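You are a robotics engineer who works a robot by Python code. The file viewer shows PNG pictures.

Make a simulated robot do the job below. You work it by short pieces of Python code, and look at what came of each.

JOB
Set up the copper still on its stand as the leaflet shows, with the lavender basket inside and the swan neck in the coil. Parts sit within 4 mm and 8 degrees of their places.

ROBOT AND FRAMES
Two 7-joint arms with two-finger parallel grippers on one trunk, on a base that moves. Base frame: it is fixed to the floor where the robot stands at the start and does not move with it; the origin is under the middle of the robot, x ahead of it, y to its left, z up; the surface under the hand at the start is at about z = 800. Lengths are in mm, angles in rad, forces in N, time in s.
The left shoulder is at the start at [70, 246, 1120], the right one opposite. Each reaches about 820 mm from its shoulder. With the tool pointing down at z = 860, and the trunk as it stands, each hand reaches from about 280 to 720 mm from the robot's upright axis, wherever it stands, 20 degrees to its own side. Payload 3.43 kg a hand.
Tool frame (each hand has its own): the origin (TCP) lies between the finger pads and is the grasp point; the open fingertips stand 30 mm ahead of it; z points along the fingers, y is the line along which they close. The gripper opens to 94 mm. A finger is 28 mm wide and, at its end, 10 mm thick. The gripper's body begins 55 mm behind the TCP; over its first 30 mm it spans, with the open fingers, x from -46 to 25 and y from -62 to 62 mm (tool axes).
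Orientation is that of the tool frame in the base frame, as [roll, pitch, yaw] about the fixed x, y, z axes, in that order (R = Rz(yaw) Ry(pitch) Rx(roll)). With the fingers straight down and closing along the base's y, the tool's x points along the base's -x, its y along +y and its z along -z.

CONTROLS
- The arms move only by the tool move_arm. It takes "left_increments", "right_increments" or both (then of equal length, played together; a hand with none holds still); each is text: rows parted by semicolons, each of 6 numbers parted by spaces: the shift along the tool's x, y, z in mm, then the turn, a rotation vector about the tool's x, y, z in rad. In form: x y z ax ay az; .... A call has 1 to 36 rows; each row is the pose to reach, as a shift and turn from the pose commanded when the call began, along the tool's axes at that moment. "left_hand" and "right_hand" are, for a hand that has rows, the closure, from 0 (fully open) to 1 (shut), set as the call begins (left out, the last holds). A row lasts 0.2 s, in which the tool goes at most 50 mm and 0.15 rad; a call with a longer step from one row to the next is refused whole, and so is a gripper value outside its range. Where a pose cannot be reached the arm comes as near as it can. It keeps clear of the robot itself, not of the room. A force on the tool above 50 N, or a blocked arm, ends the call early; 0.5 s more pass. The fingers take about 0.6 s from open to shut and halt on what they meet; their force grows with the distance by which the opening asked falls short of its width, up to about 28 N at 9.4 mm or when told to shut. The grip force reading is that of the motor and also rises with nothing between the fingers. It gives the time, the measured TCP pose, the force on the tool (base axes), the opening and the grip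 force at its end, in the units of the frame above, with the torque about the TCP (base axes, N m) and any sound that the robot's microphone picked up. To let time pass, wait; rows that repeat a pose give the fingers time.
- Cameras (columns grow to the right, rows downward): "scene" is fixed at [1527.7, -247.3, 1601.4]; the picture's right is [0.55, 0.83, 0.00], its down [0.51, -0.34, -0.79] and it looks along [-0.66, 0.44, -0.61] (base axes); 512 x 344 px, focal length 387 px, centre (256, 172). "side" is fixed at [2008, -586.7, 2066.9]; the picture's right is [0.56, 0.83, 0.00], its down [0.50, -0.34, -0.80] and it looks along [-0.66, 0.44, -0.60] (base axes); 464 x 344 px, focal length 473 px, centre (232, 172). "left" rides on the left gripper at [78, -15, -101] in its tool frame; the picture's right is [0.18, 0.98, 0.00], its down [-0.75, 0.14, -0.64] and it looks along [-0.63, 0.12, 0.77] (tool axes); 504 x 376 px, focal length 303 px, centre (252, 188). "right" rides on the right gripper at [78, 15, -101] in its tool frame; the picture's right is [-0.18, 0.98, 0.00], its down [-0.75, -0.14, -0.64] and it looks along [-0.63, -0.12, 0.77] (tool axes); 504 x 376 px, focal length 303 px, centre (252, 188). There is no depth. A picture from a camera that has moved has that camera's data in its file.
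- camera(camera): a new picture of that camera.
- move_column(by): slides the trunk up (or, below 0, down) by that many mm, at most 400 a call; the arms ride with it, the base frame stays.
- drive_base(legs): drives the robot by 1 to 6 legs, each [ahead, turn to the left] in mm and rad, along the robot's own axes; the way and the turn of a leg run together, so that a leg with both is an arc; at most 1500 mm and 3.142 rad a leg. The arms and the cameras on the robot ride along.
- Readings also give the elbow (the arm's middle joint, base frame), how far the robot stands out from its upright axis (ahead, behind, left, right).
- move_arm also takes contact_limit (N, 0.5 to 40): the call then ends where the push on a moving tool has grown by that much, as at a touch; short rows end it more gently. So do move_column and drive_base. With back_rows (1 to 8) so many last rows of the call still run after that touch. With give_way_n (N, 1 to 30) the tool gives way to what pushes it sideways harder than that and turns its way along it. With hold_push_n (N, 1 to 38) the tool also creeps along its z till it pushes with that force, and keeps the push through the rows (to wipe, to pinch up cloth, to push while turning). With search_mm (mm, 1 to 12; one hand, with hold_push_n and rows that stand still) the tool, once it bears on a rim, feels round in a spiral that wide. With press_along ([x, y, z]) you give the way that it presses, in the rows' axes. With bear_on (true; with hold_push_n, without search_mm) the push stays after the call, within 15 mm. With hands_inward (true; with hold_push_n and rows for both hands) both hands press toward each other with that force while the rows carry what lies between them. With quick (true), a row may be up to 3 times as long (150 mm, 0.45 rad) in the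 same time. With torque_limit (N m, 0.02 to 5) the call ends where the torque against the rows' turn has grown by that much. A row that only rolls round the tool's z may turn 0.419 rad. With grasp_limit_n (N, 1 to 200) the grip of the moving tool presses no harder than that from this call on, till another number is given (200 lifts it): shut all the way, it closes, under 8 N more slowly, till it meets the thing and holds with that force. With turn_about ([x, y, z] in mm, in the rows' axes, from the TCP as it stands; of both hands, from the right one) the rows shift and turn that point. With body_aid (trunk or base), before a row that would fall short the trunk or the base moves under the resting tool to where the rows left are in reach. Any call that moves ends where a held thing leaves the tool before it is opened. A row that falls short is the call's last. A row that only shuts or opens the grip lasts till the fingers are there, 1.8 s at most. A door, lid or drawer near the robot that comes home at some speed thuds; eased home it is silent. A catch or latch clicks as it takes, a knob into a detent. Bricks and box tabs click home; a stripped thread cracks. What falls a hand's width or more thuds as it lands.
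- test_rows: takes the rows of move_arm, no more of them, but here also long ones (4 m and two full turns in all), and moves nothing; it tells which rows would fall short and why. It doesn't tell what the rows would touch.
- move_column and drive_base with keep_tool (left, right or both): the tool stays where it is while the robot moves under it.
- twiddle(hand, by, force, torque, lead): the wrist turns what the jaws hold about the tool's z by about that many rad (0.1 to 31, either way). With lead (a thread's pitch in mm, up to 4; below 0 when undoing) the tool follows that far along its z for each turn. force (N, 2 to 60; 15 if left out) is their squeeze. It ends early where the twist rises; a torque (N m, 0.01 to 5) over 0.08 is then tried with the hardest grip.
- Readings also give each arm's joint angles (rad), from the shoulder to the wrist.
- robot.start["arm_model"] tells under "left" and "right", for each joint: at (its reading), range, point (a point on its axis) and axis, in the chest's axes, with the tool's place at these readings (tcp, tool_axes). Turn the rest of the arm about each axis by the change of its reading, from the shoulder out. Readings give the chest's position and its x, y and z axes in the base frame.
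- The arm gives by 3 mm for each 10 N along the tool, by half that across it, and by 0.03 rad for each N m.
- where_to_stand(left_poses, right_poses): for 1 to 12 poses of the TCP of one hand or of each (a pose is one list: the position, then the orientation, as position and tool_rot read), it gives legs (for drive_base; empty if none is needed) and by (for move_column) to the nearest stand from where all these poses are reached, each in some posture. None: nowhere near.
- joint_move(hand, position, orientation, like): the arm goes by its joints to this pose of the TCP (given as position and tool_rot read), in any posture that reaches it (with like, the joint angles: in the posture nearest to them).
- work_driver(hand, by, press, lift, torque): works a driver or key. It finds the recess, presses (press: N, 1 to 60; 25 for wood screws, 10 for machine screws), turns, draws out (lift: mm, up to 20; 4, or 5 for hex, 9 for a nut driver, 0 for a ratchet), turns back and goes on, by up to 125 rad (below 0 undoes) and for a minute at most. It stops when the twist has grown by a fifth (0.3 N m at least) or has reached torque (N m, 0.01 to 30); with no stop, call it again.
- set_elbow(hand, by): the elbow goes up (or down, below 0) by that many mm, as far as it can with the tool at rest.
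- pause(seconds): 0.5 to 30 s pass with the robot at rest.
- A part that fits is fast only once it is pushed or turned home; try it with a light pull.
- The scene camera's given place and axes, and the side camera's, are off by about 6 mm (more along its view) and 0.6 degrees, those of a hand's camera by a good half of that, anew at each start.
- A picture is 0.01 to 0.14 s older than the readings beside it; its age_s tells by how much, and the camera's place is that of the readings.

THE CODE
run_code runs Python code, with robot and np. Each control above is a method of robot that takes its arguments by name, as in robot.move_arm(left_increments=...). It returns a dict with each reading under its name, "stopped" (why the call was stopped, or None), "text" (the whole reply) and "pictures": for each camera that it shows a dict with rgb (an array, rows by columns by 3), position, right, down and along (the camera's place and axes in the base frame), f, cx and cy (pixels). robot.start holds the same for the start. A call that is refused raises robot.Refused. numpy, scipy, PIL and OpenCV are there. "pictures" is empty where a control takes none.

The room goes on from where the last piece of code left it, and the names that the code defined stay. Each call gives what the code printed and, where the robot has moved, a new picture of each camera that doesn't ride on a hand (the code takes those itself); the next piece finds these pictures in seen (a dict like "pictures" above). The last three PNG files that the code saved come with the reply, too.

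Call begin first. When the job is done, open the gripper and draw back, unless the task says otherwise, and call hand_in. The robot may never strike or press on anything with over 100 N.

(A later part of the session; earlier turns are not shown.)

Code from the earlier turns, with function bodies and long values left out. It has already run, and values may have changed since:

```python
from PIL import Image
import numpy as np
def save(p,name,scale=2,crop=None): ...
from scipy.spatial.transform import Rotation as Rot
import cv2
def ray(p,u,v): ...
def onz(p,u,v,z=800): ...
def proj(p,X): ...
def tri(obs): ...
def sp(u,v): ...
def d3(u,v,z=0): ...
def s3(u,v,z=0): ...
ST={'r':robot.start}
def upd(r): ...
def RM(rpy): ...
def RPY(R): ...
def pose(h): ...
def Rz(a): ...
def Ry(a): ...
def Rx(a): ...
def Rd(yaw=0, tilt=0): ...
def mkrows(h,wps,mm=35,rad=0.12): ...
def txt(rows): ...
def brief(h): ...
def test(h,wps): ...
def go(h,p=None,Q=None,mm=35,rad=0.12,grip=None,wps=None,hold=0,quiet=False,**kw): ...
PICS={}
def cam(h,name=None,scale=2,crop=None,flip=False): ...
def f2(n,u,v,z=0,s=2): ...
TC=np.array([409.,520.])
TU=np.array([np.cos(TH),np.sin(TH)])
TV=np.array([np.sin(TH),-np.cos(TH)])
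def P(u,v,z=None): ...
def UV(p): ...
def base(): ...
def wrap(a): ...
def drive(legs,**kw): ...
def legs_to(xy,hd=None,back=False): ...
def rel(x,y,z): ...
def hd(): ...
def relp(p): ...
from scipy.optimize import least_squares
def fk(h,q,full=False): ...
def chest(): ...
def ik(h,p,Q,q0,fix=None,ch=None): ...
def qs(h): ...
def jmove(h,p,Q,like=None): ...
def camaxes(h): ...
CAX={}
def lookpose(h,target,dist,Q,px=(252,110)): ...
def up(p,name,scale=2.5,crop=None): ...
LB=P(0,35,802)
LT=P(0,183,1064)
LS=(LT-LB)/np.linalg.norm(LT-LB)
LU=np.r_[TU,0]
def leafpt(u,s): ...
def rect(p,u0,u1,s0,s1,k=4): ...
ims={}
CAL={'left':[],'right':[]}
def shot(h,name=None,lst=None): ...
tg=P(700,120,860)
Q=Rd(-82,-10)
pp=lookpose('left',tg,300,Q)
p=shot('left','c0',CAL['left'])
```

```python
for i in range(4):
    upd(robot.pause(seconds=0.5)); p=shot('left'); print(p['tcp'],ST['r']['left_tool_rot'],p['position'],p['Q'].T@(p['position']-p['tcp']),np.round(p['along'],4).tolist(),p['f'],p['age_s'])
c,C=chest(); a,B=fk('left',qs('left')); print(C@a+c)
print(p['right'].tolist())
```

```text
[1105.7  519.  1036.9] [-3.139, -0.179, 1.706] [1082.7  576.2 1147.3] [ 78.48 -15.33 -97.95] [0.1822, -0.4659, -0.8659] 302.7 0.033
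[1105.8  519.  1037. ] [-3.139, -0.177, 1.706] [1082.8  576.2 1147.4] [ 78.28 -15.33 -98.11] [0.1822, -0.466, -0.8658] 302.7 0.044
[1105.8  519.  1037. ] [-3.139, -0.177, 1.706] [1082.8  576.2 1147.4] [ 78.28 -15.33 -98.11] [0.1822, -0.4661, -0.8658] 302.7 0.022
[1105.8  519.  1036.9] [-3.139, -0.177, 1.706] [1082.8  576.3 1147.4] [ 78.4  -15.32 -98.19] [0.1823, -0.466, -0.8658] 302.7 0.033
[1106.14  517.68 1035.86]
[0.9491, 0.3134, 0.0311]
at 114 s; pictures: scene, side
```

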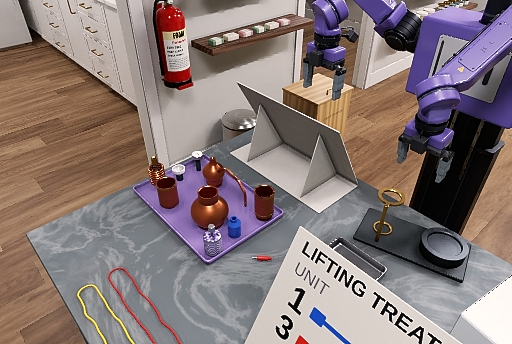

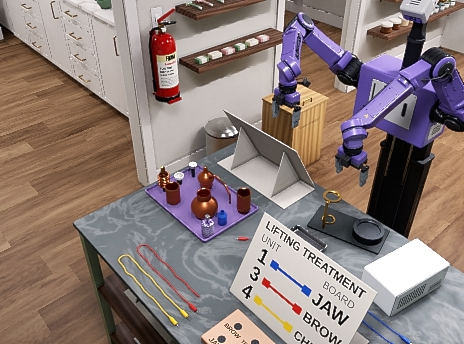

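```python
def shot(h,name=None,lst=None):
    p=robot.camera(camera=h)['pictures'][h]; p=dict(p); p['tcp'],p['Q']=pose(h); p['h']=h; p['gap']=ST['r'][h+'_finger_gap']
    c,C=chest(); a,B=fk(h,qs(h)); p['fk']=(C@a+c,C@B); p['q']=qs(h); p['base']=base()
    if name: PICS[name]=p
    if lst is not None: lst.append(p)
    return p
def reach(h,wps):
    r=robot.test_rows(**{h+'_increments':txt(mkrows(h,wps,mm=80,rad=0.25))}); return 'every row is in reach' in r['text'],r['text']
def sheet(ps,name,cols=3,scale=1,crop=(0,0,504,280)):
    ims=[np.asarray(p['rgb']).astype(np.uint8)[crop[1]:crop[3],crop[0]:crop[2]] if isinstance(p,dict) else p for p in ps]
    while len(ims)%cols: ims.append(np.zeros_like(ims[0]))
    im=np.vstack([np.hstack(ims[i:i+cols]) for i in range(0,len(ims),cols)])
    if scale!=1: im=cv2.resize(im,None,fx=scale,fy=scale,interpolation=cv2.INTER_CUBIC)
    Image.fromarray(im).save(name)
CAL['left']=[]
tg=P(720,115,850)
views=[(-82,-10,300),(-82,-28,330),(-82,15,330),(-50,10,330),(-50,-20,330),(-20,-20,330),(-10,5,350),(-65,25,360),(-110,10,330),(-115,-20,330),(-140,-15,340),(-145,10,350)]
for yaw,tilt,dist in views:
    Q=Rd(yaw,tilt); pp=lookpose('left',tg,dist,Q,(252,115)); pp[2]=max(pp[2],1000)
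    ok,t=reach('left',[(pp,Q)])
    print(yaw,tilt,UV(pp),pp[2].round(),ok or t[:150])
    if ok and UV(pp)[0]>600:
        go('left',pp,Q,quiet=True,hold=2); shot('left',None,CAL['left'])
sheet(CAL['left'],'a.png')
```

```text
-82 -10 [709.93  91.19] 1025.0 True
-82 -28 [707.48 147.48] 1053.0 True
-82 15 [707.48   0.07] 1021.0 True
-50 10 [656.6   37.17] 1030.0 True
-50 -20 [711.43 124.91] 1056.0 True
-20 -20 [717.53 127.87] 1056.0 True
-10 5 [626.5  99.5] 1055.0 True
-65 25 [657.14 -39.39] 1017.0 True
-110 10 [755.71  21.18] 1030.0 True
-115 -20 [707.4  111.42] 1056.0 True
-140 -15 [726.47  95.23] 1065.0 True
-145 10 [812.71  51.88] 1046.0 True
at 134 s; pictures: scene, side, a.png
```

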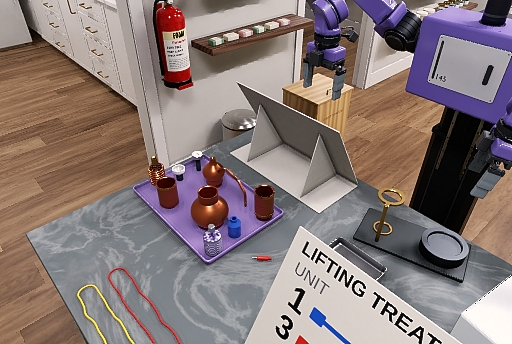

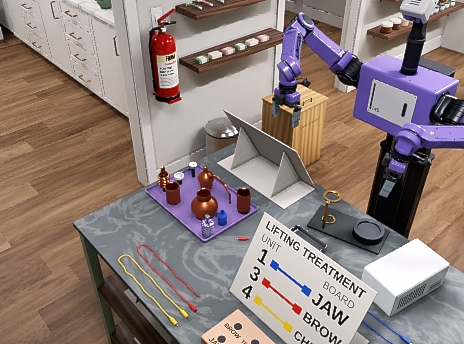

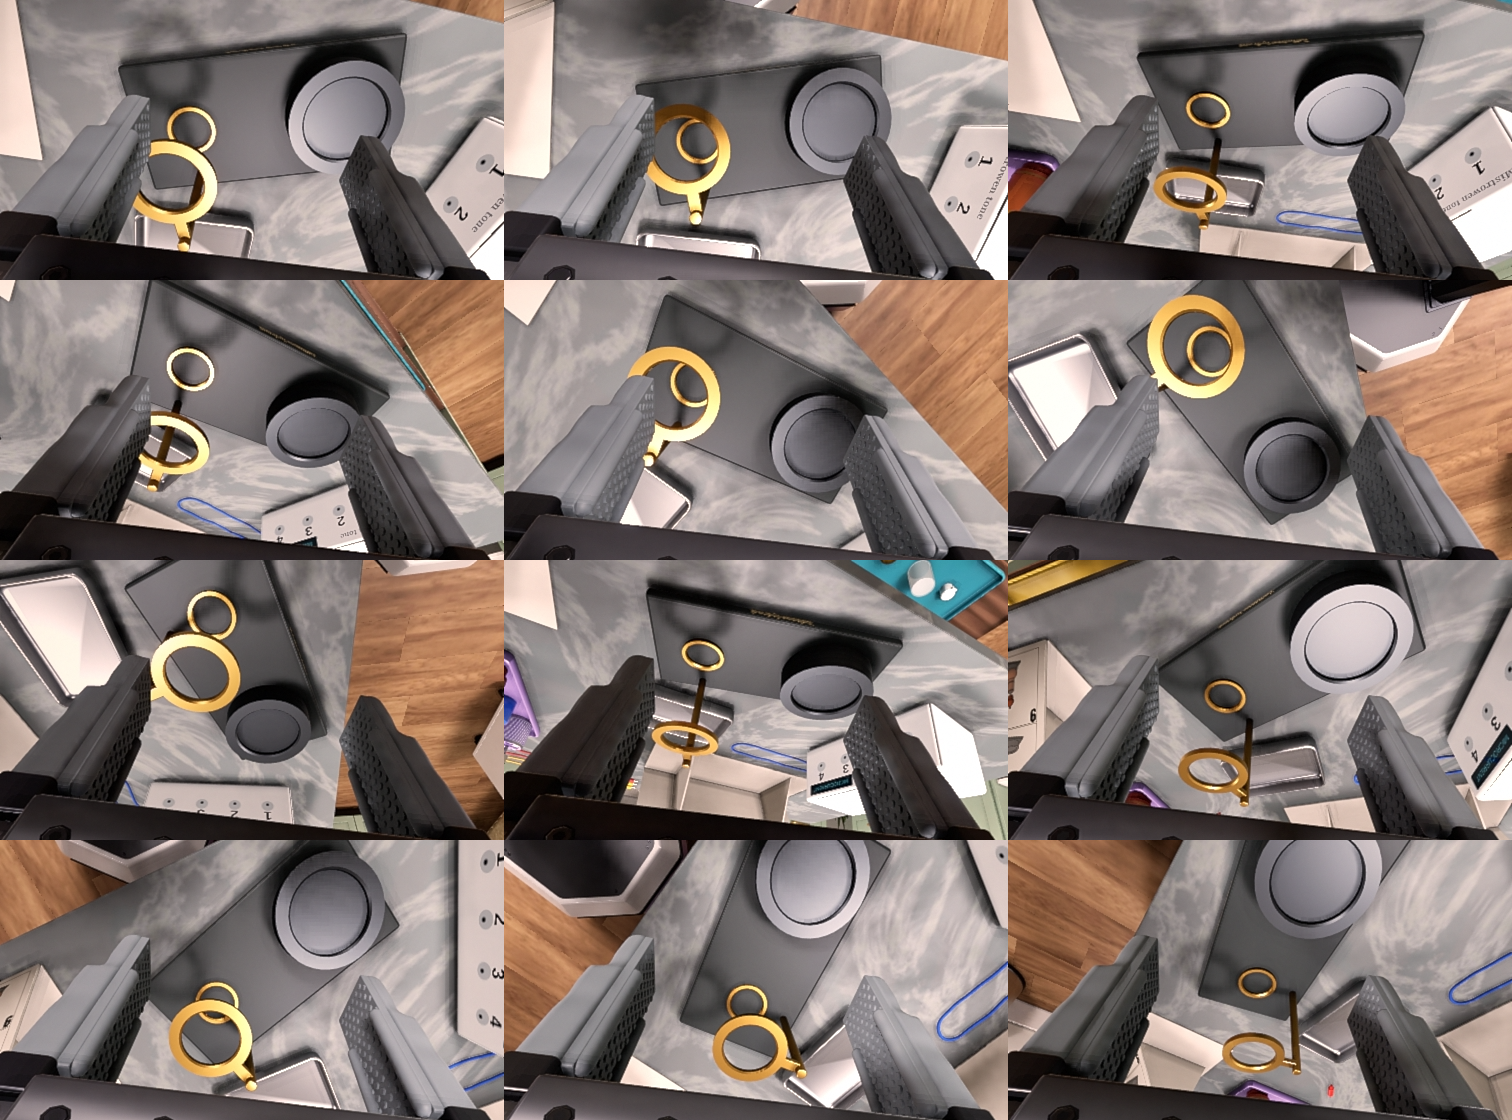

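```python
def camR(p): return np.array([p['right'],p['down'],p['along']]).T
for p in CAL['left']:
    a,B=p['fk']
    print(p['Q'].T@(p['position']-p['tcp']), B.T@(p['position']-a), np.degrees(Rot.from_matrix(CAX['left'].T@p['Q'].T@camR(p)).as_rotvec()),np.degrees(Rot.from_matrix(CAX['left'].T@B.T@camR(p)).as_rotvec()))
# mask of the open gripper
def gmask(h):
    m=np.full((376,504),255,np.uint8)
    if h=='left':
        polys=[[(0,415),(28,415),(165,245),(205,245),(250,183),(308,188),(308,320),(245,480),(735,535),(690,430),(672,360),(718,262),(762,268),(835,345),(955,530),(1008,540),(1008,752),(0,752)]]
    else:
        polys=[[(0,510),(65,505),(185,345),(255,268),(295,263),(338,360),(290,505),(725,450),(675,300),(675,195),(728,190),(765,245),(800,248),(905,402),(930,402),(1008,500),(1008,752),(0,752)]]
    cv2.fillPoly(m,[(np.array(q)/2).astype(np.int32) for q in polys],0); return cv2.erode(m,np.ones((5,5),np.uint8))
GM={h:gmask(h) for h in ('left','right')}
def ortho(p,x0,x1,y0,y1,z,k=1.0,mask=False):
    xx,yy=np.meshgrid(np.arange(x0,x1,1/k),np.arange(y1,y0,-1/k))
    X=np.stack([xx,yy,np.full_like(xx,z)],-1).reshape(-1,3)
    px=proj(p,X).reshape(xx.shape+(2,)).astype(np.float32)
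    bad=(((X-p['position'])@p['along'])<10).reshape(xx.shape); px[bad]=-99
    im=cv2.remap(np.asarray(p['rgb']).astype(np.uint8),px[...,0]-.5,px[...,1]-.5,cv2.INTER_CUBIC)
    if mask: return im,cv2.remap(GM[p['h']],px[...,0]-.5,px[...,1]-.5,cv2.INTER_NEAREST)
    return im
sheet([ortho(p,900,1400,300,680,800) for p in CAL['left']],'a.png')
```

```text
[  77.06  -14.82 -100.26] [ 77.43 -14.34 -99.59] [-0.27 -0.01 -0.04] [-0.15 -0.01  0.07]
[  76.66  -15.34 -101.65] [ 76.8  -14.4  -99.96] [-0.34  0.01 -0.09] [-0.22  0.02  0.07]
[  78.19  -16.3  -100.39] [  78.66  -14.44 -100.27] [-0.35  0.06  0.07] [-0.29 -0.03  0.  ]
[ 79.88 -13.19 -98.4 ] [ 78.69 -12.87 -99.76] [-0.22  0.01 -0.03] [-0.15  0.07  0.03]
[  76.92  -13.73 -100.99] [  77.95  -12.08 -101.42] [-0.33 -0.16 -0.11] [-0.16 -0.03  0.07]
[  77.57  -14.89 -100.41] [  77.35  -15.03 -101.05] [-0.38  0.03  0.06] [-0.27 -0.05 -0.02]
[  77.43  -14.76 -101.56] [  77.48  -14.08 -101.79] [-0.31 -0.06  0.1 ] [-0.31 -0.06  0.19]
[  79.24  -14.32 -100.65] [  79.2   -14.3  -100.59] [-0.22  0.05  0.04] [-0.2  -0.11  0.04]
[  76.64  -14.51 -100.06] [ 76.94 -14.98 -99.37] [-0.12 -0.03  0.05] [-0.14 -0.08  0.12]
[ 77.81 -14.45 -99.96] [  78.54  -14.61 -100.82] [-0.19 -0.03  0.11] [-0.25 -0.03  0.15]
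[  77.29  -15.47 -100.46] [  78.44  -14.66 -100.57] [-0.33 -0.04 -0.15] [-0.18  0.    0.02]
[  78.42  -15.   -100.56] [  78.47  -14.51 -100.91] [-0.22  0.14  0.07] [-0.21 -0.01  0.14]
at 134 s; pictures: a.png
```

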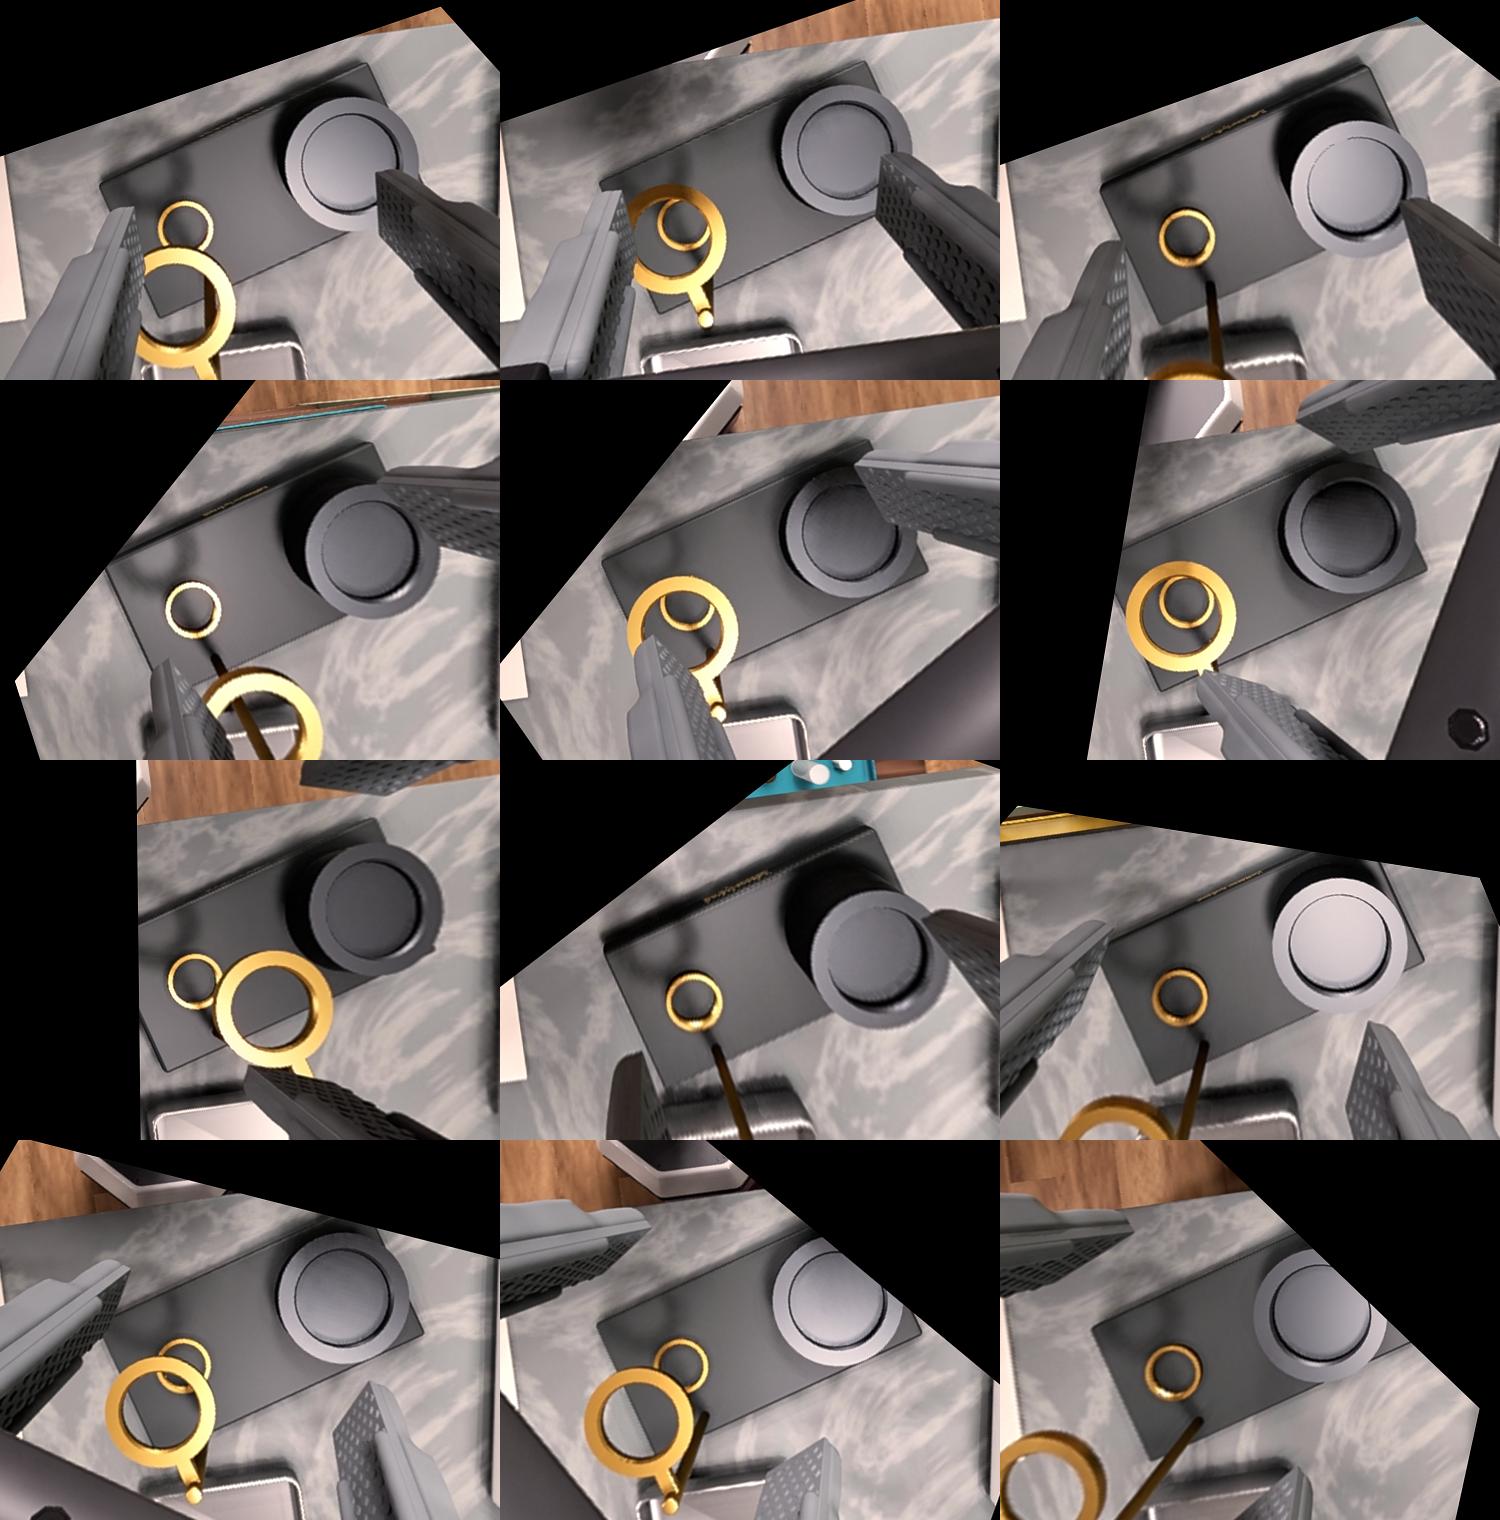

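```python
def matches(ps,x0,x1,y0,y1,z,valid,ph=18,sr=12,step=14,thr=0.85):
    G=[];M=[]
    xx,yy=np.meshgrid(np.arange(x0,x1,1.),np.arange(y1,y0,-1.)); V=valid(xx,yy)
    for p in ps:
        im,m=ortho(p,x0,x1,y0,y1,z,1,True); f=im.astype(np.float32)
        sat=f.max(2)-f.min(2); m=(m>0)&V&(sat<35)
        g=np.log(f.mean(2)+10); g=cv2.GaussianBlur(g,(0,0),1.3)-cv2.GaussianBlur(g,(0,0),7)
        G.append(g); M.append(cv2.erode(m.astype(np.uint8),np.ones((2*ph+9,2*ph+9),np.uint8),borderValue=0)>0)
    out=[]
    H,W=G[0].shape
    for r in range(ph+sr,H-ph-sr,step):
        for c in range(ph+sr,W-ph-sr,step):
            vis=[i for i in range(len(ps)) if M[i][r,c]]
            if len(vis)<3: continue
            X=np.array([x0+c,y1-r,z]); ref=min(vis,key=lambda i:np.linalg.norm(ps[i]['position']-X))
            T=G[ref][r-ph:r+ph+1,c-ph:c+ph+1]
            gy,gx=np.gradient(T); ev=np.linalg.eigvalsh([[np.mean(gx*gx),np.mean(gx*gy)],[np.mean(gx*gy),np.mean(gy*gy)]])
            if ev[0]<1.2e-5: continue
            obs=[(ref,proj(ps[ref],X)[0])]
            for i in vis:
                if i==ref: continue
                C=cv2.matchTemplate(G[i][r-ph-sr:r+ph+sr+1,c-ph-sr:c+ph+sr+1],T,cv2.TM_CCOEFF_NORMED)
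                a,b=np.unravel_index(C.argmax(),C.shape)
                if C[a,b]<thr or a in(0,2*sr) or b in(0,2*sr): continue
                da=.5*(C[a-1,b]-C[a+1,b])/(C[a-1,b]-2*C[a,b]+C[a+1,b]); db=.5*(C[a,b-1]-C[a,b+1])/(C[a,b-1]-2*C[a,b]+C[a,b+1])
                obs.append((i,proj(ps[i],X+[b+db-sr,-(a+da-sr),0])[0]))
            if len(obs)>=3: out.append(obs)
    return out
def validT(xx,yy):
    u=(xx-TC[0])*TU[0]+(yy-TC[1])*TU[1]; v=(xx-TC[0])*TV[0]+(yy-TC[1])*TV[1]
    m=np.zeros(xx.shape,np.uint8); x0=xx[0,0]; y1=yy[0,0]
    cv2.fillPoly(m,[np.array([[a-x0,y1-b] for a,b in [(993,502),(1272,626),(1335,487),(1058,358)]],np.int32)],1)
    return (v>4)&(u>500)&(m==0)&~((u>610)&(u<800)&(v>235))&(v<420)&(u<960)
MT=matches(CAL['left'],880,1420,200,700,800,validT,ph=14,step=10)
print(len(MT),sum(len(o) for o in MT),np.bincount([i for o in MT for i,_ in o]))
def corr(p,x,d=None):
    R=camR(p); q=dict(p); R2=R@Rot.from_rotvec(x[3:6]/1000).as_matrix(); pos=p['position']+R@x[:3]
    if d is not None: pos=pos+d[:3]; R2=Rot.from_rotvec(d[3:]/1000).as_matrix()@R2
    q['position']=pos; q['right'],q['down'],q['along']=R2.T; return q
def onzv(p,uv,z):
    d=p['along']+np.outer((uv[:,0]-p['cx'])/p['f'],p['right'])+np.outer((uv[:,1]-p['cy'])/p['f'],p['down'])
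    return p['position']+d*((z-p['position'][2])/d[:,2])[:,None]
def BA(ps,MT,sp=0.5,sr=1.0,verbose=True):
    I=np.array([i for o in MT for i,_ in o]); K=np.array([k for k,o in enumerate(MT) for _ in o]); U=np.array([u for o in MT for _,u in o]); n=len(ps)
    def res(x):
        X=np.zeros((len(I),3))
        for i,p in enumerate(ps): X[I==i]=onzv(corr(p,x[:6],x[7+6*i:13+6*i]),U[I==i],x[6])
        m=np.stack([np.bincount(K,X[:,j])/np.bincount(K) for j in range(2)],1)
        e=(X[:,:2]-m[K]).ravel()
        d=x[7:].reshape(n,6)
        return np.r_[e/0.8,(d[:,:3]/sp).ravel(),(d[:,3:]/sr).ravel(),x[:3]/4,x[3:6]/7]
    x=np.zeros(7+6*n); x[6]=800
    s=least_squares(res,x,loss='soft_l1'); e=s.fun[:2*len(I)]*0.8
    cov=np.linalg.inv(s.jac.T@s.jac)
    print('corr',s.x[:7],'sd',np.sqrt(np.diag(cov))[:7],'med',np.median(abs(e)),'rms',e.std())
    if verbose: print(s.x[7:].reshape(n,6))
    return s.x
xL=BA(CAL['left'],MT)
```

```text
133 616 [37 26 68 94 31 17 46 87 34 33 72 71]
corr [ -1.44  -7.47  28.86   4.48   2.8   -3.15 800.36] sd [0.66 2.19 8.51 0.98 1.98 1.97 1.45] med 0.15212236572870097 rms 0.6666018181565854
[[-0.13  0.69  1.71  0.31 -0.08 -0.16]
 [ 0.24  0.09  0.02  0.07 -0.31 -0.23]
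 [-0.01  0.32 -0.19  0.38 -0.13 -0.07]
 [ 0.04 -0.44  0.37 -0.95 -0.02 -1.52]
 [-0.29 -0.22 -0.23 -0.25  0.6  -0.04]
 [ 0.08 -0.02  0.12  0.03 -0.26  0.14]
 [ 0.03  0.16 -1.61 -0.03  1.07  1.03]
 [ 0.69 -0.97 -1.75 -0.1  -0.54 -0.56]
 [ 0.41  1.67  0.68  0.37 -0.28  1.53]
 [-0.05 -0.18  0.27 -0.27 -0.01  0.05]
 [-0.36 -0.2   0.12 -0.42  0.06  0.3 ]
 [-0.52 -0.05 -0.43  0.03  0.41 -0.2 ]]
at 134 s; pictures: none, as the robot has not moved
```

```python
for (u,v,z,yaw,tilt) in [(850,150,1040,-110,-15),(850,260,1040,-82,-25),(700,240,1030,-82,-30),(620,200,1030,-82,-25),(620,120,1130,-82,-20),(760,200,1130,-82,-25),(640,70,1000,-70,-10),(760,20,980,-82,0),(820,60,960,-82,-5)]:
    Q=Rd(yaw,tilt); pp=P(u,v,z); ok,t=reach('left',[(pp,Q)]); print(u,v,z,ok or t[:150])
    if ok: go('left',pp,Q,quiet=True,hold=2); shot('left',None,CAL['left'])
def BA(ps,MT,sp=0.5,sr=1.0,verbose=True,z0=None):
    I=np.array([i for o in MT for i,_ in o]); K=np.array([k for k,o in enumerate(MT) for _ in o]); U=np.array([u for o in MT for _,u in o]); n=len(ps)
    def res(x):
        X=np.zeros((len(I),3)); cs=[corr(p,x[:6],x[7+6*i:13+6*i]) for i,p in enumerate(ps)]
        for i,c in enumerate(cs): X[I==i]=onzv(c,U[I==i],x[6])
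        m=np.stack([np.bincount(K,X[:,j])/np.bincount(K) for j in range(3)],1)
        e=np.zeros((len(I),2))
        for i,c in enumerate(cs):
            if (I==i).any(): e[I==i]=proj(c,m[K[I==i]])-U[I==i]
        e=e.ravel()/0.4; e=e/(1+e*e/2)**.3
        d=x[7:].reshape(n,6)
        return np.r_[e,(d[:,:3]/sp).ravel(),(d[:,3:]/sr).ravel(),x[:3]/3,x[3:6]/6,0 if z0 is None else (x[6]-z0)/0.3]
    x=np.zeros(7+6*n); x[6]=800
    s=least_squares(res,x); e=s.fun[:2*len(I)]*0.4
    cov=np.linalg.inv(s.jac.T@s.jac)
    print('corr',s.x[:7],'sd',np.sqrt(np.diag(cov))[:7],'med',np.median(abs(e)),'rms',e.std())
    if verbose: print(s.x[7:].reshape(n,6))
    return s.x
MT=matches(CAL['left'],880,1420,200,700,800,validT,ph=14,step=10)
print(len(MT),sum(len(o) for o in MT),np.bincount([i for o in MT for i,_ in o]))
xL=BA(CAL['left'],MT)
```

```text
850 150 1040 True
850 260 1040 left hand would fall short: row 3 (row 3: the arm is stretched; short by 7.0 mm and 0.035 rad; no clear posture reaches the last pose from here; it do
700 240 1030 left hand would fall short: row 3 (row 3: the arm is stretched; short by 24.0 mm and 0.07 rad; no clear posture reaches the last pose from here; it do
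620 200 1030 True
620 120 1130 True
760 200 1130 True
640 70 1000 True
760 20 980 True
820 60 960 True
229 1286 [ 45  43  70 115  49  30  55  92  57  42 109  89 111  50  98 120  42  42
  27]
corr [ -0.96  -1.42   7.06   4.85   0.21  -0.32 799.08] sd [0.37 0.44 0.81 0.59 0.93 1.13 0.52] med 0.10546093645625414 rms 0.2749824780005808
[[ 0.1   0.31  0.21  0.55 -0.5  -0.11]
 [ 0.37  0.56  0.09  0.58 -0.34 -0.33]
 [ 0.11 -0.34 -0.01 -0.16  0.17  0.35]
 [-0.21 -0.46  0.65 -1.38 -0.18 -0.39]
 [-0.55  0.07 -0.28  0.02  0.86 -0.44]
 [-0.08  0.03  0.09  0.19  0.13  0.72]
 [-0.03  0.07 -0.75 -0.36  1.47  0.55]
 [ 0.28 -0.33 -0.11 -0.67  0.08 -0.12]
 [ 0.22  0.79  0.26  0.35  0.04 -0.06]
 [ 0.14 -0.02  0.2  -0.18 -0.23 -0.11]
 [-0.19 -0.26  0.59 -0.58 -0.39  0.09]
 [-0.46  0.1   0.35 -0.35  0.76 -0.11]
 [ 0.03 -0.14 -0.19 -0.35 -0.74 -1.74]
 [ 0.08 -0.9  -0.32 -1.26  0.57  0.27]
 [ 0.31  0.17 -0.14  0.44 -1.19 -0.63]
 [ 0.01  0.05 -0.12 -0.16  0.4   0.34]
 [ 0.   -0.49  0.21 -0.59 -0.04  0.2 ]
 [ 0.08  0.65  0.28  0.1  -0.22  0.25]
 [-0.26  0.13 -1.01  0.98  0.8   0.34]]
at 146 s; pictures: scene, side
```

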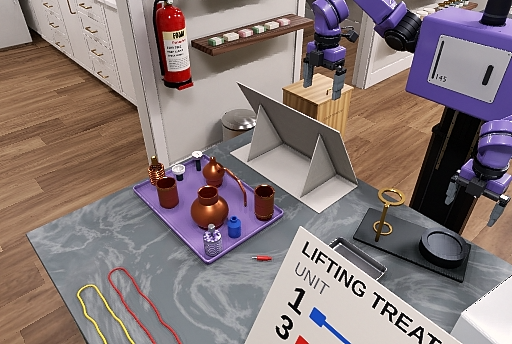

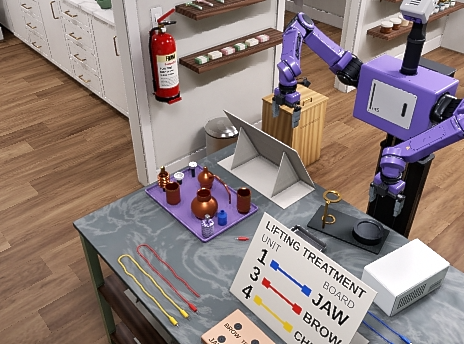

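```python
def BA2(ps,MT,sp=0.5,sr=1.0,fk_=False):
    I=np.array([i for o in MT for i,_ in o]); K=np.array([k for k,o in enumerate(MT) for _ in o]); U0=np.array([u for o in MT for _,u in o]); n=len(ps)
    def res(x):
        c0=np.array([252,188]); w=(U0-c0)/302.7; U=c0+302.7*w*(1+x[-1]/100*(w**2).sum(1)[:,None])
        X=np.zeros((len(I),3)); cs=[corr(p,x[:6],x[7+6*i:13+6*i]) for i,p in enumerate(ps)]
        for c in cs: c['f']=c['f']*(1+x[-2]/100)
        for i,c in enumerate(cs): X[I==i]=onzv(c,U[I==i],x[6])
        m=np.stack([np.bincount(K,X[:,j])/np.bincount(K) for j in range(3)],1)
        e=np.zeros((len(I),2))
        for i,c in enumerate(cs):
            if (I==i).any(): e[I==i]=proj(c,m[K[I==i]])-U[I==i]
        e=e.ravel()/0.25; e=e/(1+e*e/2)**.35
        d=x[7:-2].reshape(n,6)
        return np.r_[e,(d[:,:3]/sp).ravel(),(d[:,3:]/sr).ravel(),x[:3]/4,x[3:6]/6,x[-2:]/(5 if fk_ else .001)]
    x=np.zeros(9+6*n); x[6]=800
    s=least_squares(res,x); cov=np.linalg.inv(s.jac.T@s.jac); sd=np.sqrt(np.diag(cov))
    print('corr',s.x[:7],s.x[-2:],'sd',sd[:7],sd[-2:],'cost',s.cost, 'pert',s.x[7:-2].reshape(n,6).std(0)); return s.x
xa=BA2(CAL['left'],MT,fk_=True); xb=BA2(CAL['left'],MT); xc=BA2(CAL['left'],MT,sp=0.15,sr=0.3)
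p=CAL['left'][6]
def draw(p,items,name=None,scale=3,crop=(0,0,504,300)):
    im=cv2.resize(np.asarray(p['rgb']).astype(np.uint8)[crop[1]:crop[3],crop[0]:crop[2]],None,fx=scale,fy=scale,interpolation=cv2.INTER_CUBIC)
    for X,col in items:
        px=(proj(p,X)-crop[:2])*scale-.5
        for u,v in px:
            if abs(u)<1e4 and abs(v)<1e4: cv2.circle(im,(int(round(u)),int(round(v))),1,col,-1)
    if name: Image.fromarray(im).save(name)
    return im
def fing(p,gap=94):
    pts=[[x,s*(gap/2+y),30] for s in(-1,1) for x in np.linspace(-14,14,15) for y in (0,10)]+[[x,s*(gap/2),z] for s in(-1,1) for x in (-14,14) for z in np.arange(-30,30,3)]
    return p['tcp']+np.array(pts)@p['Q'].T
p=dict(p); p['Q']=p['fk'][1]; p['tcp']=p['position']-p['Q']@np.array([77.8,-14.7,-100.6])
Image.fromarray(np.vstack([draw(p,[(fing(p),(255,0,0))],None,3,(50,70,450,240)),draw(corr(p,xb[:6]),[(fing(p),(0,255,0))],None,3,(50,70,450,240))])).save('a.png')
```

```text
corr [ -1.03  -1.66   6.42   4.81   0.46  -0.57 798.96] [0.41 0.  ] sd [0.33 0.42 0.9  0.52 0.82 1.   0.51] [0.16 0.11] cost 893.6823631997665 pert [0.26 0.42 0.42 0.57 0.69 0.56]
corr [ -0.93  -1.52   7.37   4.75   0.11  -0.16 799.04] [0. 0.] sd [0.33 0.41 0.79 0.48 0.8  0.98 0.5 ] [0. 0.] cost 897.2398271105575 pert [0.26 0.42 0.43 0.59 0.69 0.55]
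corr [ -1.17  -1.79   7.36   4.52   0.65   1.05 798.78] [0. 0.] sd [0.16 0.18 0.28 0.3  0.41 0.48 0.17] [0. 0.] cost 1071.3840655252118 pert [0.21 0.34 0.23 0.52 0.44 0.21]
at 146 s; pictures: a.png
```

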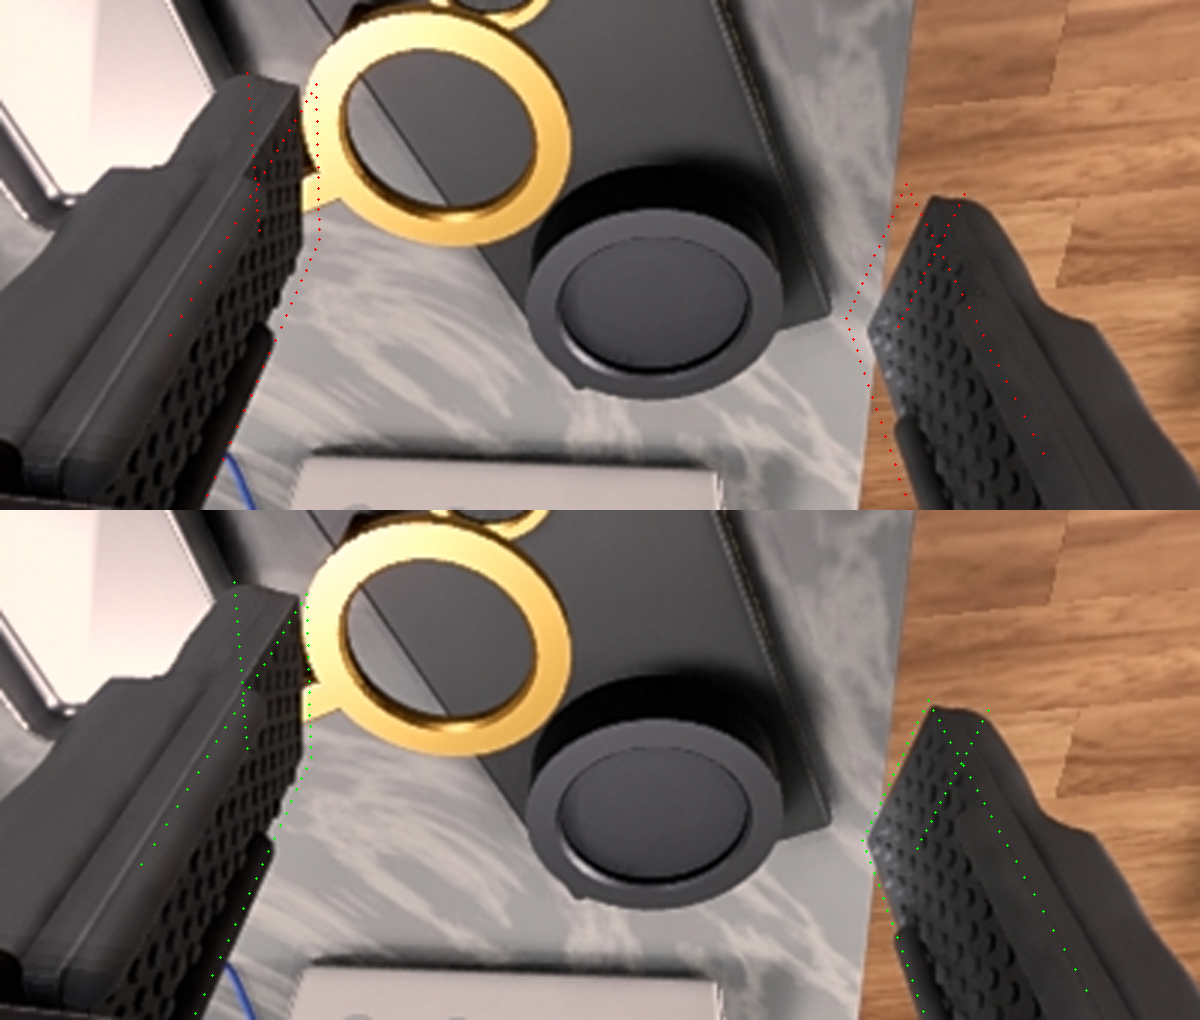

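```python
XC={'left':xb[:6].copy(),'right':np.zeros(6)}
go('left',wps=[(P(830,20,1100),Rd(-82,0)),(P(950,-20,1150),Rd(-82,0))])
go('right',P(640,60,1150),Rd(-82,0))
CAL['right']=[]
vs=[]
for yaw,tilt,dist in [(-82,-10,300),(-82,-28,330),(-82,15,330),(-50,10,330),(-50,-20,330),(-20,-20,330),(-10,5,350),(-65,25,360),(-110,10,330),(-115,-20,330),(-135,-10,340)]:
    Q=Rd(yaw,tilt); pp=lookpose('right',tg,dist,Q,(252,115)); pp[2]=max(pp[2],1000); vs.append((pp,Q))
for (u,v,z,yaw,tilt) in [(780,100,1040,-90,-15),(620,200,1030,-70,-25),(620,120,1130,-82,-20),(720,180,1130,-60,-20),(640,70,1000,-70,-10),(760,20,980,-82,0),(760,160,1000,-50,-10)]: vs.append((P(u,v,z),Rd(yaw,tilt)))
for pp,Q in vs:
    ok,t=reach('right',[(pp,Q)])
    print(UV(pp),pp[2].round(),ok or t[:150])
    if ok and UV(pp)[0]>600:
        go('right',pp,Q,quiet=True,hold=2); shot('right',None,CAL['right'])
MTR=matches(CAL['right'],880,1420,200,700,800,validT,ph=14,step=10,thr=0.8)
print(len(MTR),sum(len(o) for o in MTR),np.bincount([i for o in MTR for i,_ in o]))
xr=BA2(CAL['right'],MTR)
p=dict(CAL['right'][3]); p['Q']=p['fk'][1]; p['tcp']=p['position']-p['Q']@np.array([77.8,14.7,-100.6])
Image.fromarray(np.vstack([draw(p,[(fing(p),(255,0,0))],None,3,(50,70,450,240)),draw(corr(p,xr[:6]),[(fing(p),(0,255,0))],None,3,(50,70,450,240))])).save('a.png')
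```

```text
left t 149.1 p [1347.0, 671.3, 1149.5] rot [3.141, 0.002, 1.713] F [0.0, -0.5, 0.3] T [0.04, 0.02, -0.02] gap 94.1 gf 0.0 stopped None
  >> ["left joints allow a turn about the tool's z of: [4.712, -1.222]", 'stops so far: 4']
right t 151.2 p [1051.8, 550.4, 1148.5] rot [3.141, 0.0, 1.709] F [-0.6, -0.2, 0.7] T [0.02, 0.01, -0.02] gap 94.0 gf 0.0 stopped None
  >> ["right joints allow a turn about the tool's z of: [1.92, -5.76]", 'stops so far: 4']
[731.41  90.6 ] 1022.0 True
[733.91 145.88] 1051.0 right hand would fall short: row 2 (row 2: the arm would meet the robot's body; short by 26.0 mm and 0.122 rad; no clear posture reaches the last pose
[733.91   0.74] 1018.0 True
[679.23  23.5 ] 1027.0 True
[733.2  109.88] 1053.0 right hand would fall short: row 3 (row 3: joint 2 at its end (1 is at the shoulder); short by 6.0 mm and 0.035 rad; the last pose is in reach with th
[728.88 103.97] 1053.0 True
[635.75  71.25] 1052.0 True
[687.48 -47.49] 1014.0 True
[778.85  33.94] 1027.0 True
[730.22 124.8 ] 1053.0 True
[757.13 105.48] 1060.0 True
[780. 100.] 1040.0 True
[620. 200.] 1030.0 right hand would fall short: row 3 (row 3: joint 2 at its end (1 is at the shoulder); short by 40.0 mm and 0.087 rad; no clear posture reaches the las
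[620. 120.] 1130.0 True
[720. 180.] 1130.0 right hand would fall short: row 2 (row 2: joint 2 at its end (1 is at the shoulder); short by 47.0 mm and 0.157 rad; no clear posture reaches the las
[640.  70.] 1000.0 True
[760.  20.] 980.0 True
[760. 160.] 1000.0 right hand would fall short: row 3 (row 3: joint 2 at its end (1 is at the shoulder); short by 31.0 mm and 0.122 rad; no clear posture reaches the las
180 870 [ 53  58  91  42  78  78  85  41  58  58 111  71  46]
corr [  4.04  -1.01  -1.9   -2.2   -1.94   1.14 800.45] [0. 0.] sd [0.45 0.54 1.08 0.6  1.19 1.18 0.69] [0. 0.] cost 500.8438350665424 pert [0.52 0.29 0.47 0.44 0.91 0.87]
at 177 s; pictures: scene, side, a.png
```

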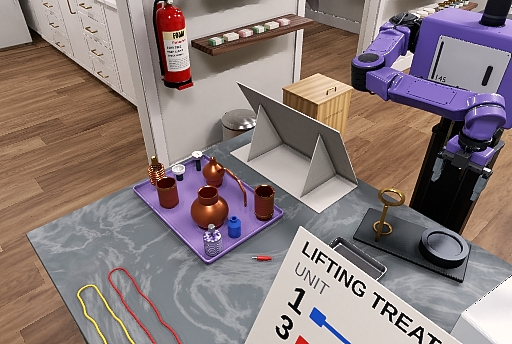

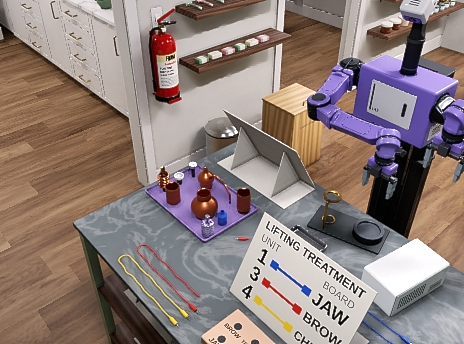

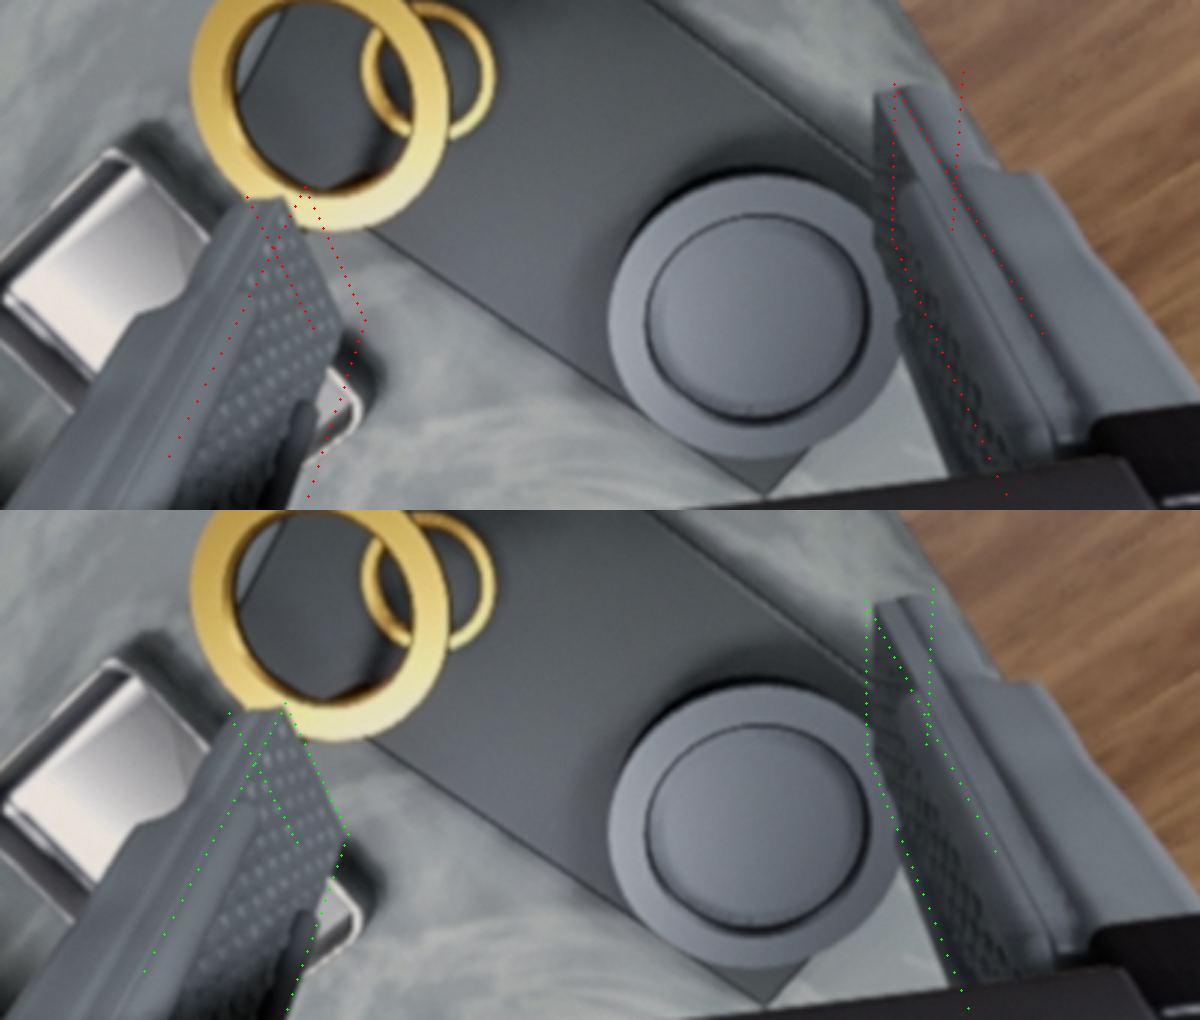

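```python
xl=BA(CAL['left'],MT,verbose=False,z0=799.8); xr=BA(CAL['right'],MTR,verbose=False,z0=799.8)
XC={'left':xl[:6].copy(),'right':xr[:6].copy()}
CL=[corr(p,xl[:6],xl[7+6*i:13+6*i]) for i,p in enumerate(CAL['left'])]
CR=[corr(p,xr[:6],xr[7+6*i:13+6*i]) for i,p in enumerate(CAL['right'])]
from scipy.ndimage import map_coordinates
def circ(c,n=72):
    a=np.linspace(0,2*np.pi,n,endpoint=False); return np.stack([c[0]+c[3]*np.cos(a),c[1]+c[3]*np.sin(a),np.full(n,c[2])],1)
def edge_search(p,px,nrm,w,thr=6,usemask=True):
    if '_g' not in p: p['_g']=cv2.GaussianBlur(np.asarray(p['rgb']).astype(np.float32),(0,0),0.6)
    ts=np.arange(-w-1,w+1.01,0.25); S_=px[:,None,:]+ts[None,:,None]*nrm[:,None,:]
    v=np.stack([map_coordinates(p['_g'][...,k],[S_[...,1]-.5,S_[...,0]-.5],order=1,mode='nearest') for k in range(3)],-1)
    g=np.linalg.norm(v[:,4:]-v[:,:-4],axis=2); t2=ts[2:-2]
    gw=g*np.exp(-0.5*(t2/(1.2*w))**2); j=gw.argmax(1); 
    ok=(g[np.arange(len(j)),j]>thr)&(j>0)&(j<len(t2)-1)
    H,W=p['rgb'].shape[:2]
    ok&=(px[:,0]>3)&(px[:,0]<W-3)&(px[:,1]>3)&(px[:,1]<H-3)
    if usemask and 'h' in p:
        M=p.get('mask',GM[p['h']]); ok&=M[np.clip(px[:,1].astype(int),0,H-1),np.clip(px[:,0].astype(int),0,W-1)]>0
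    return px+t2[j][:,None]*nrm,ok
def fitcirc(ps,c,ws=(5,3,2,1.5),free=(0,1,2,3),sel=None,verbose=True,thr=8):
    c=np.array(c,float); free=list(free)
    for w in ws:
        obs=[]
        for p in ps:
            X=circ(c); px=proj(p,X); t=np.roll(px,-1,0)-np.roll(px,1,0); n=np.stack([t[:,1],-t[:,0]],1); n/=np.linalg.norm(n,axis=1)[:,None]
            e,ok=edge_search(p,px,n,w,thr)
            if sel:
                d=p['position'][:2]-c[:2]; d/=np.linalg.norm(d); s=((X[:,:2]-c[:2])/c[3])@d
                ok&=(s>-0.2) if sel=='near' else (s<0.2)
            obs.append((p,e,n,ok))
        def res(x):
            cc=c.copy(); cc[free]=x; X=circ(cc)
            return np.concatenate([((proj(p,X)-e)*n).sum(1)[ok] for p,e,n,ok in obs])
        s=least_squares(res,c[free],loss='cauchy',f_scale=0.5); c[free]=s.x
    if verbose: print('circle',c,'n',len(s.fun),'med',np.median(abs(s.fun)).round(2))
    return c
print(tri([(CL[0],175,182),(CL[2],1190-1008,190),(CL[5],1197-1008,346-280),(CL[6],196,672-560),(CL[8],1213-1008,768-560)]))
print(tri([(CL[0],191,130),(CL[2],1208-1008,110),(CL[3],190,369-280),(CL[7],702-504,655-560),(CL[8],1225-1008,696-560)]))
print(tri([(CL[0],346,117),(CL[2],1350-1008,114),(CL[5],1292-1008,465-280),(CL[7],827-504,692-560),(CL[8],1351-1008,638-560)]))
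```

```text
corr [ -0.98  -1.11   6.7    4.97   0.3   -0.44 799.62] sd [0.37 0.37 0.75 0.58 0.92 1.13 0.26] med 0.10481508806312226 rms 0.2749771647870547
corr [  3.88  -1.35  -1.49  -2.25  -1.53   0.93 799.9 ] sd [0.52 0.45 1.05 0.71 1.4  1.36 0.28] med 0.10963675484258723 rms 0.23306856376888396
(array([1085.73,  461.34,  930.01]), [array([-4.4, -0.6]), array([ 1.2, -1.4]), array([0.2, 3. ]), array([1. , 0.1]), array([0.5, 1.4])])
(array([1085.3 ,  461.14,  817.2 ]), [array([0. , 0.3]), array([-0.1,  0.1]), array([ 0.2, -0.1]), array([ 0.5, -0.4]), array([-0.3,  0.4])])
(array([1228.16,  529.26,  838.62]), [array([-0.4,  0.8]), array([-1.1, -0.1]), array([1.9, 3.1]), array([ 0.2, -1.9]), array([-2. ,  1.7])])
at 177 s; pictures: none, as the robot has not moved
```

```python
ALL=CL+CR
uo=fitcirc(ALL,[1085.3,461.2,933,33],sel='far'); ui=fitcirc(ALL,[1085.3,461.2,uo[2],23.5],sel='near')
lo=fitcirc(ALL,[1085.3,461.2,818,27],sel='far',ws=(3,2,1.5)); li=fitcirc(ALL,[1085.3,461.2,lo[2],21],sel='near',ws=(3,2,1.5))
ho=fitcirc(ALL,[1228.2,529.3,840,56]); hi=fitcirc(ALL,[1228.2,529.3,ho[2],42],ws=(4,3,2,1.5))
it=[(circ(c,48),(255,0,0)) for c in (uo,ui,lo,li,ho,hi)]
Image.fromarray(np.vstack([draw(CL[i],it,None,4,cr) for i,cr in ((2,(110,20,450,240)),(7,(110,20,450,240)))])).save('a.png')
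```

```text
circle [1086.65  461.73  936.44   34.23] n 780 med 0.24
circle [1086.47  461.89  936.9    25.51] n 1024 med 0.25
circle [1086.53  461.72  820.64   25.33] n 1104 med 0.25
circle [1086.4   461.78  820.63   21.08] n 1132 med 0.25
circle [1227.55  526.54  847.19   56.18] n 1780 med 0.25
circle [1227.59  526.6   846.7    42.85] n 1837 med 0.25
at 177 s; pictures: a.png
```

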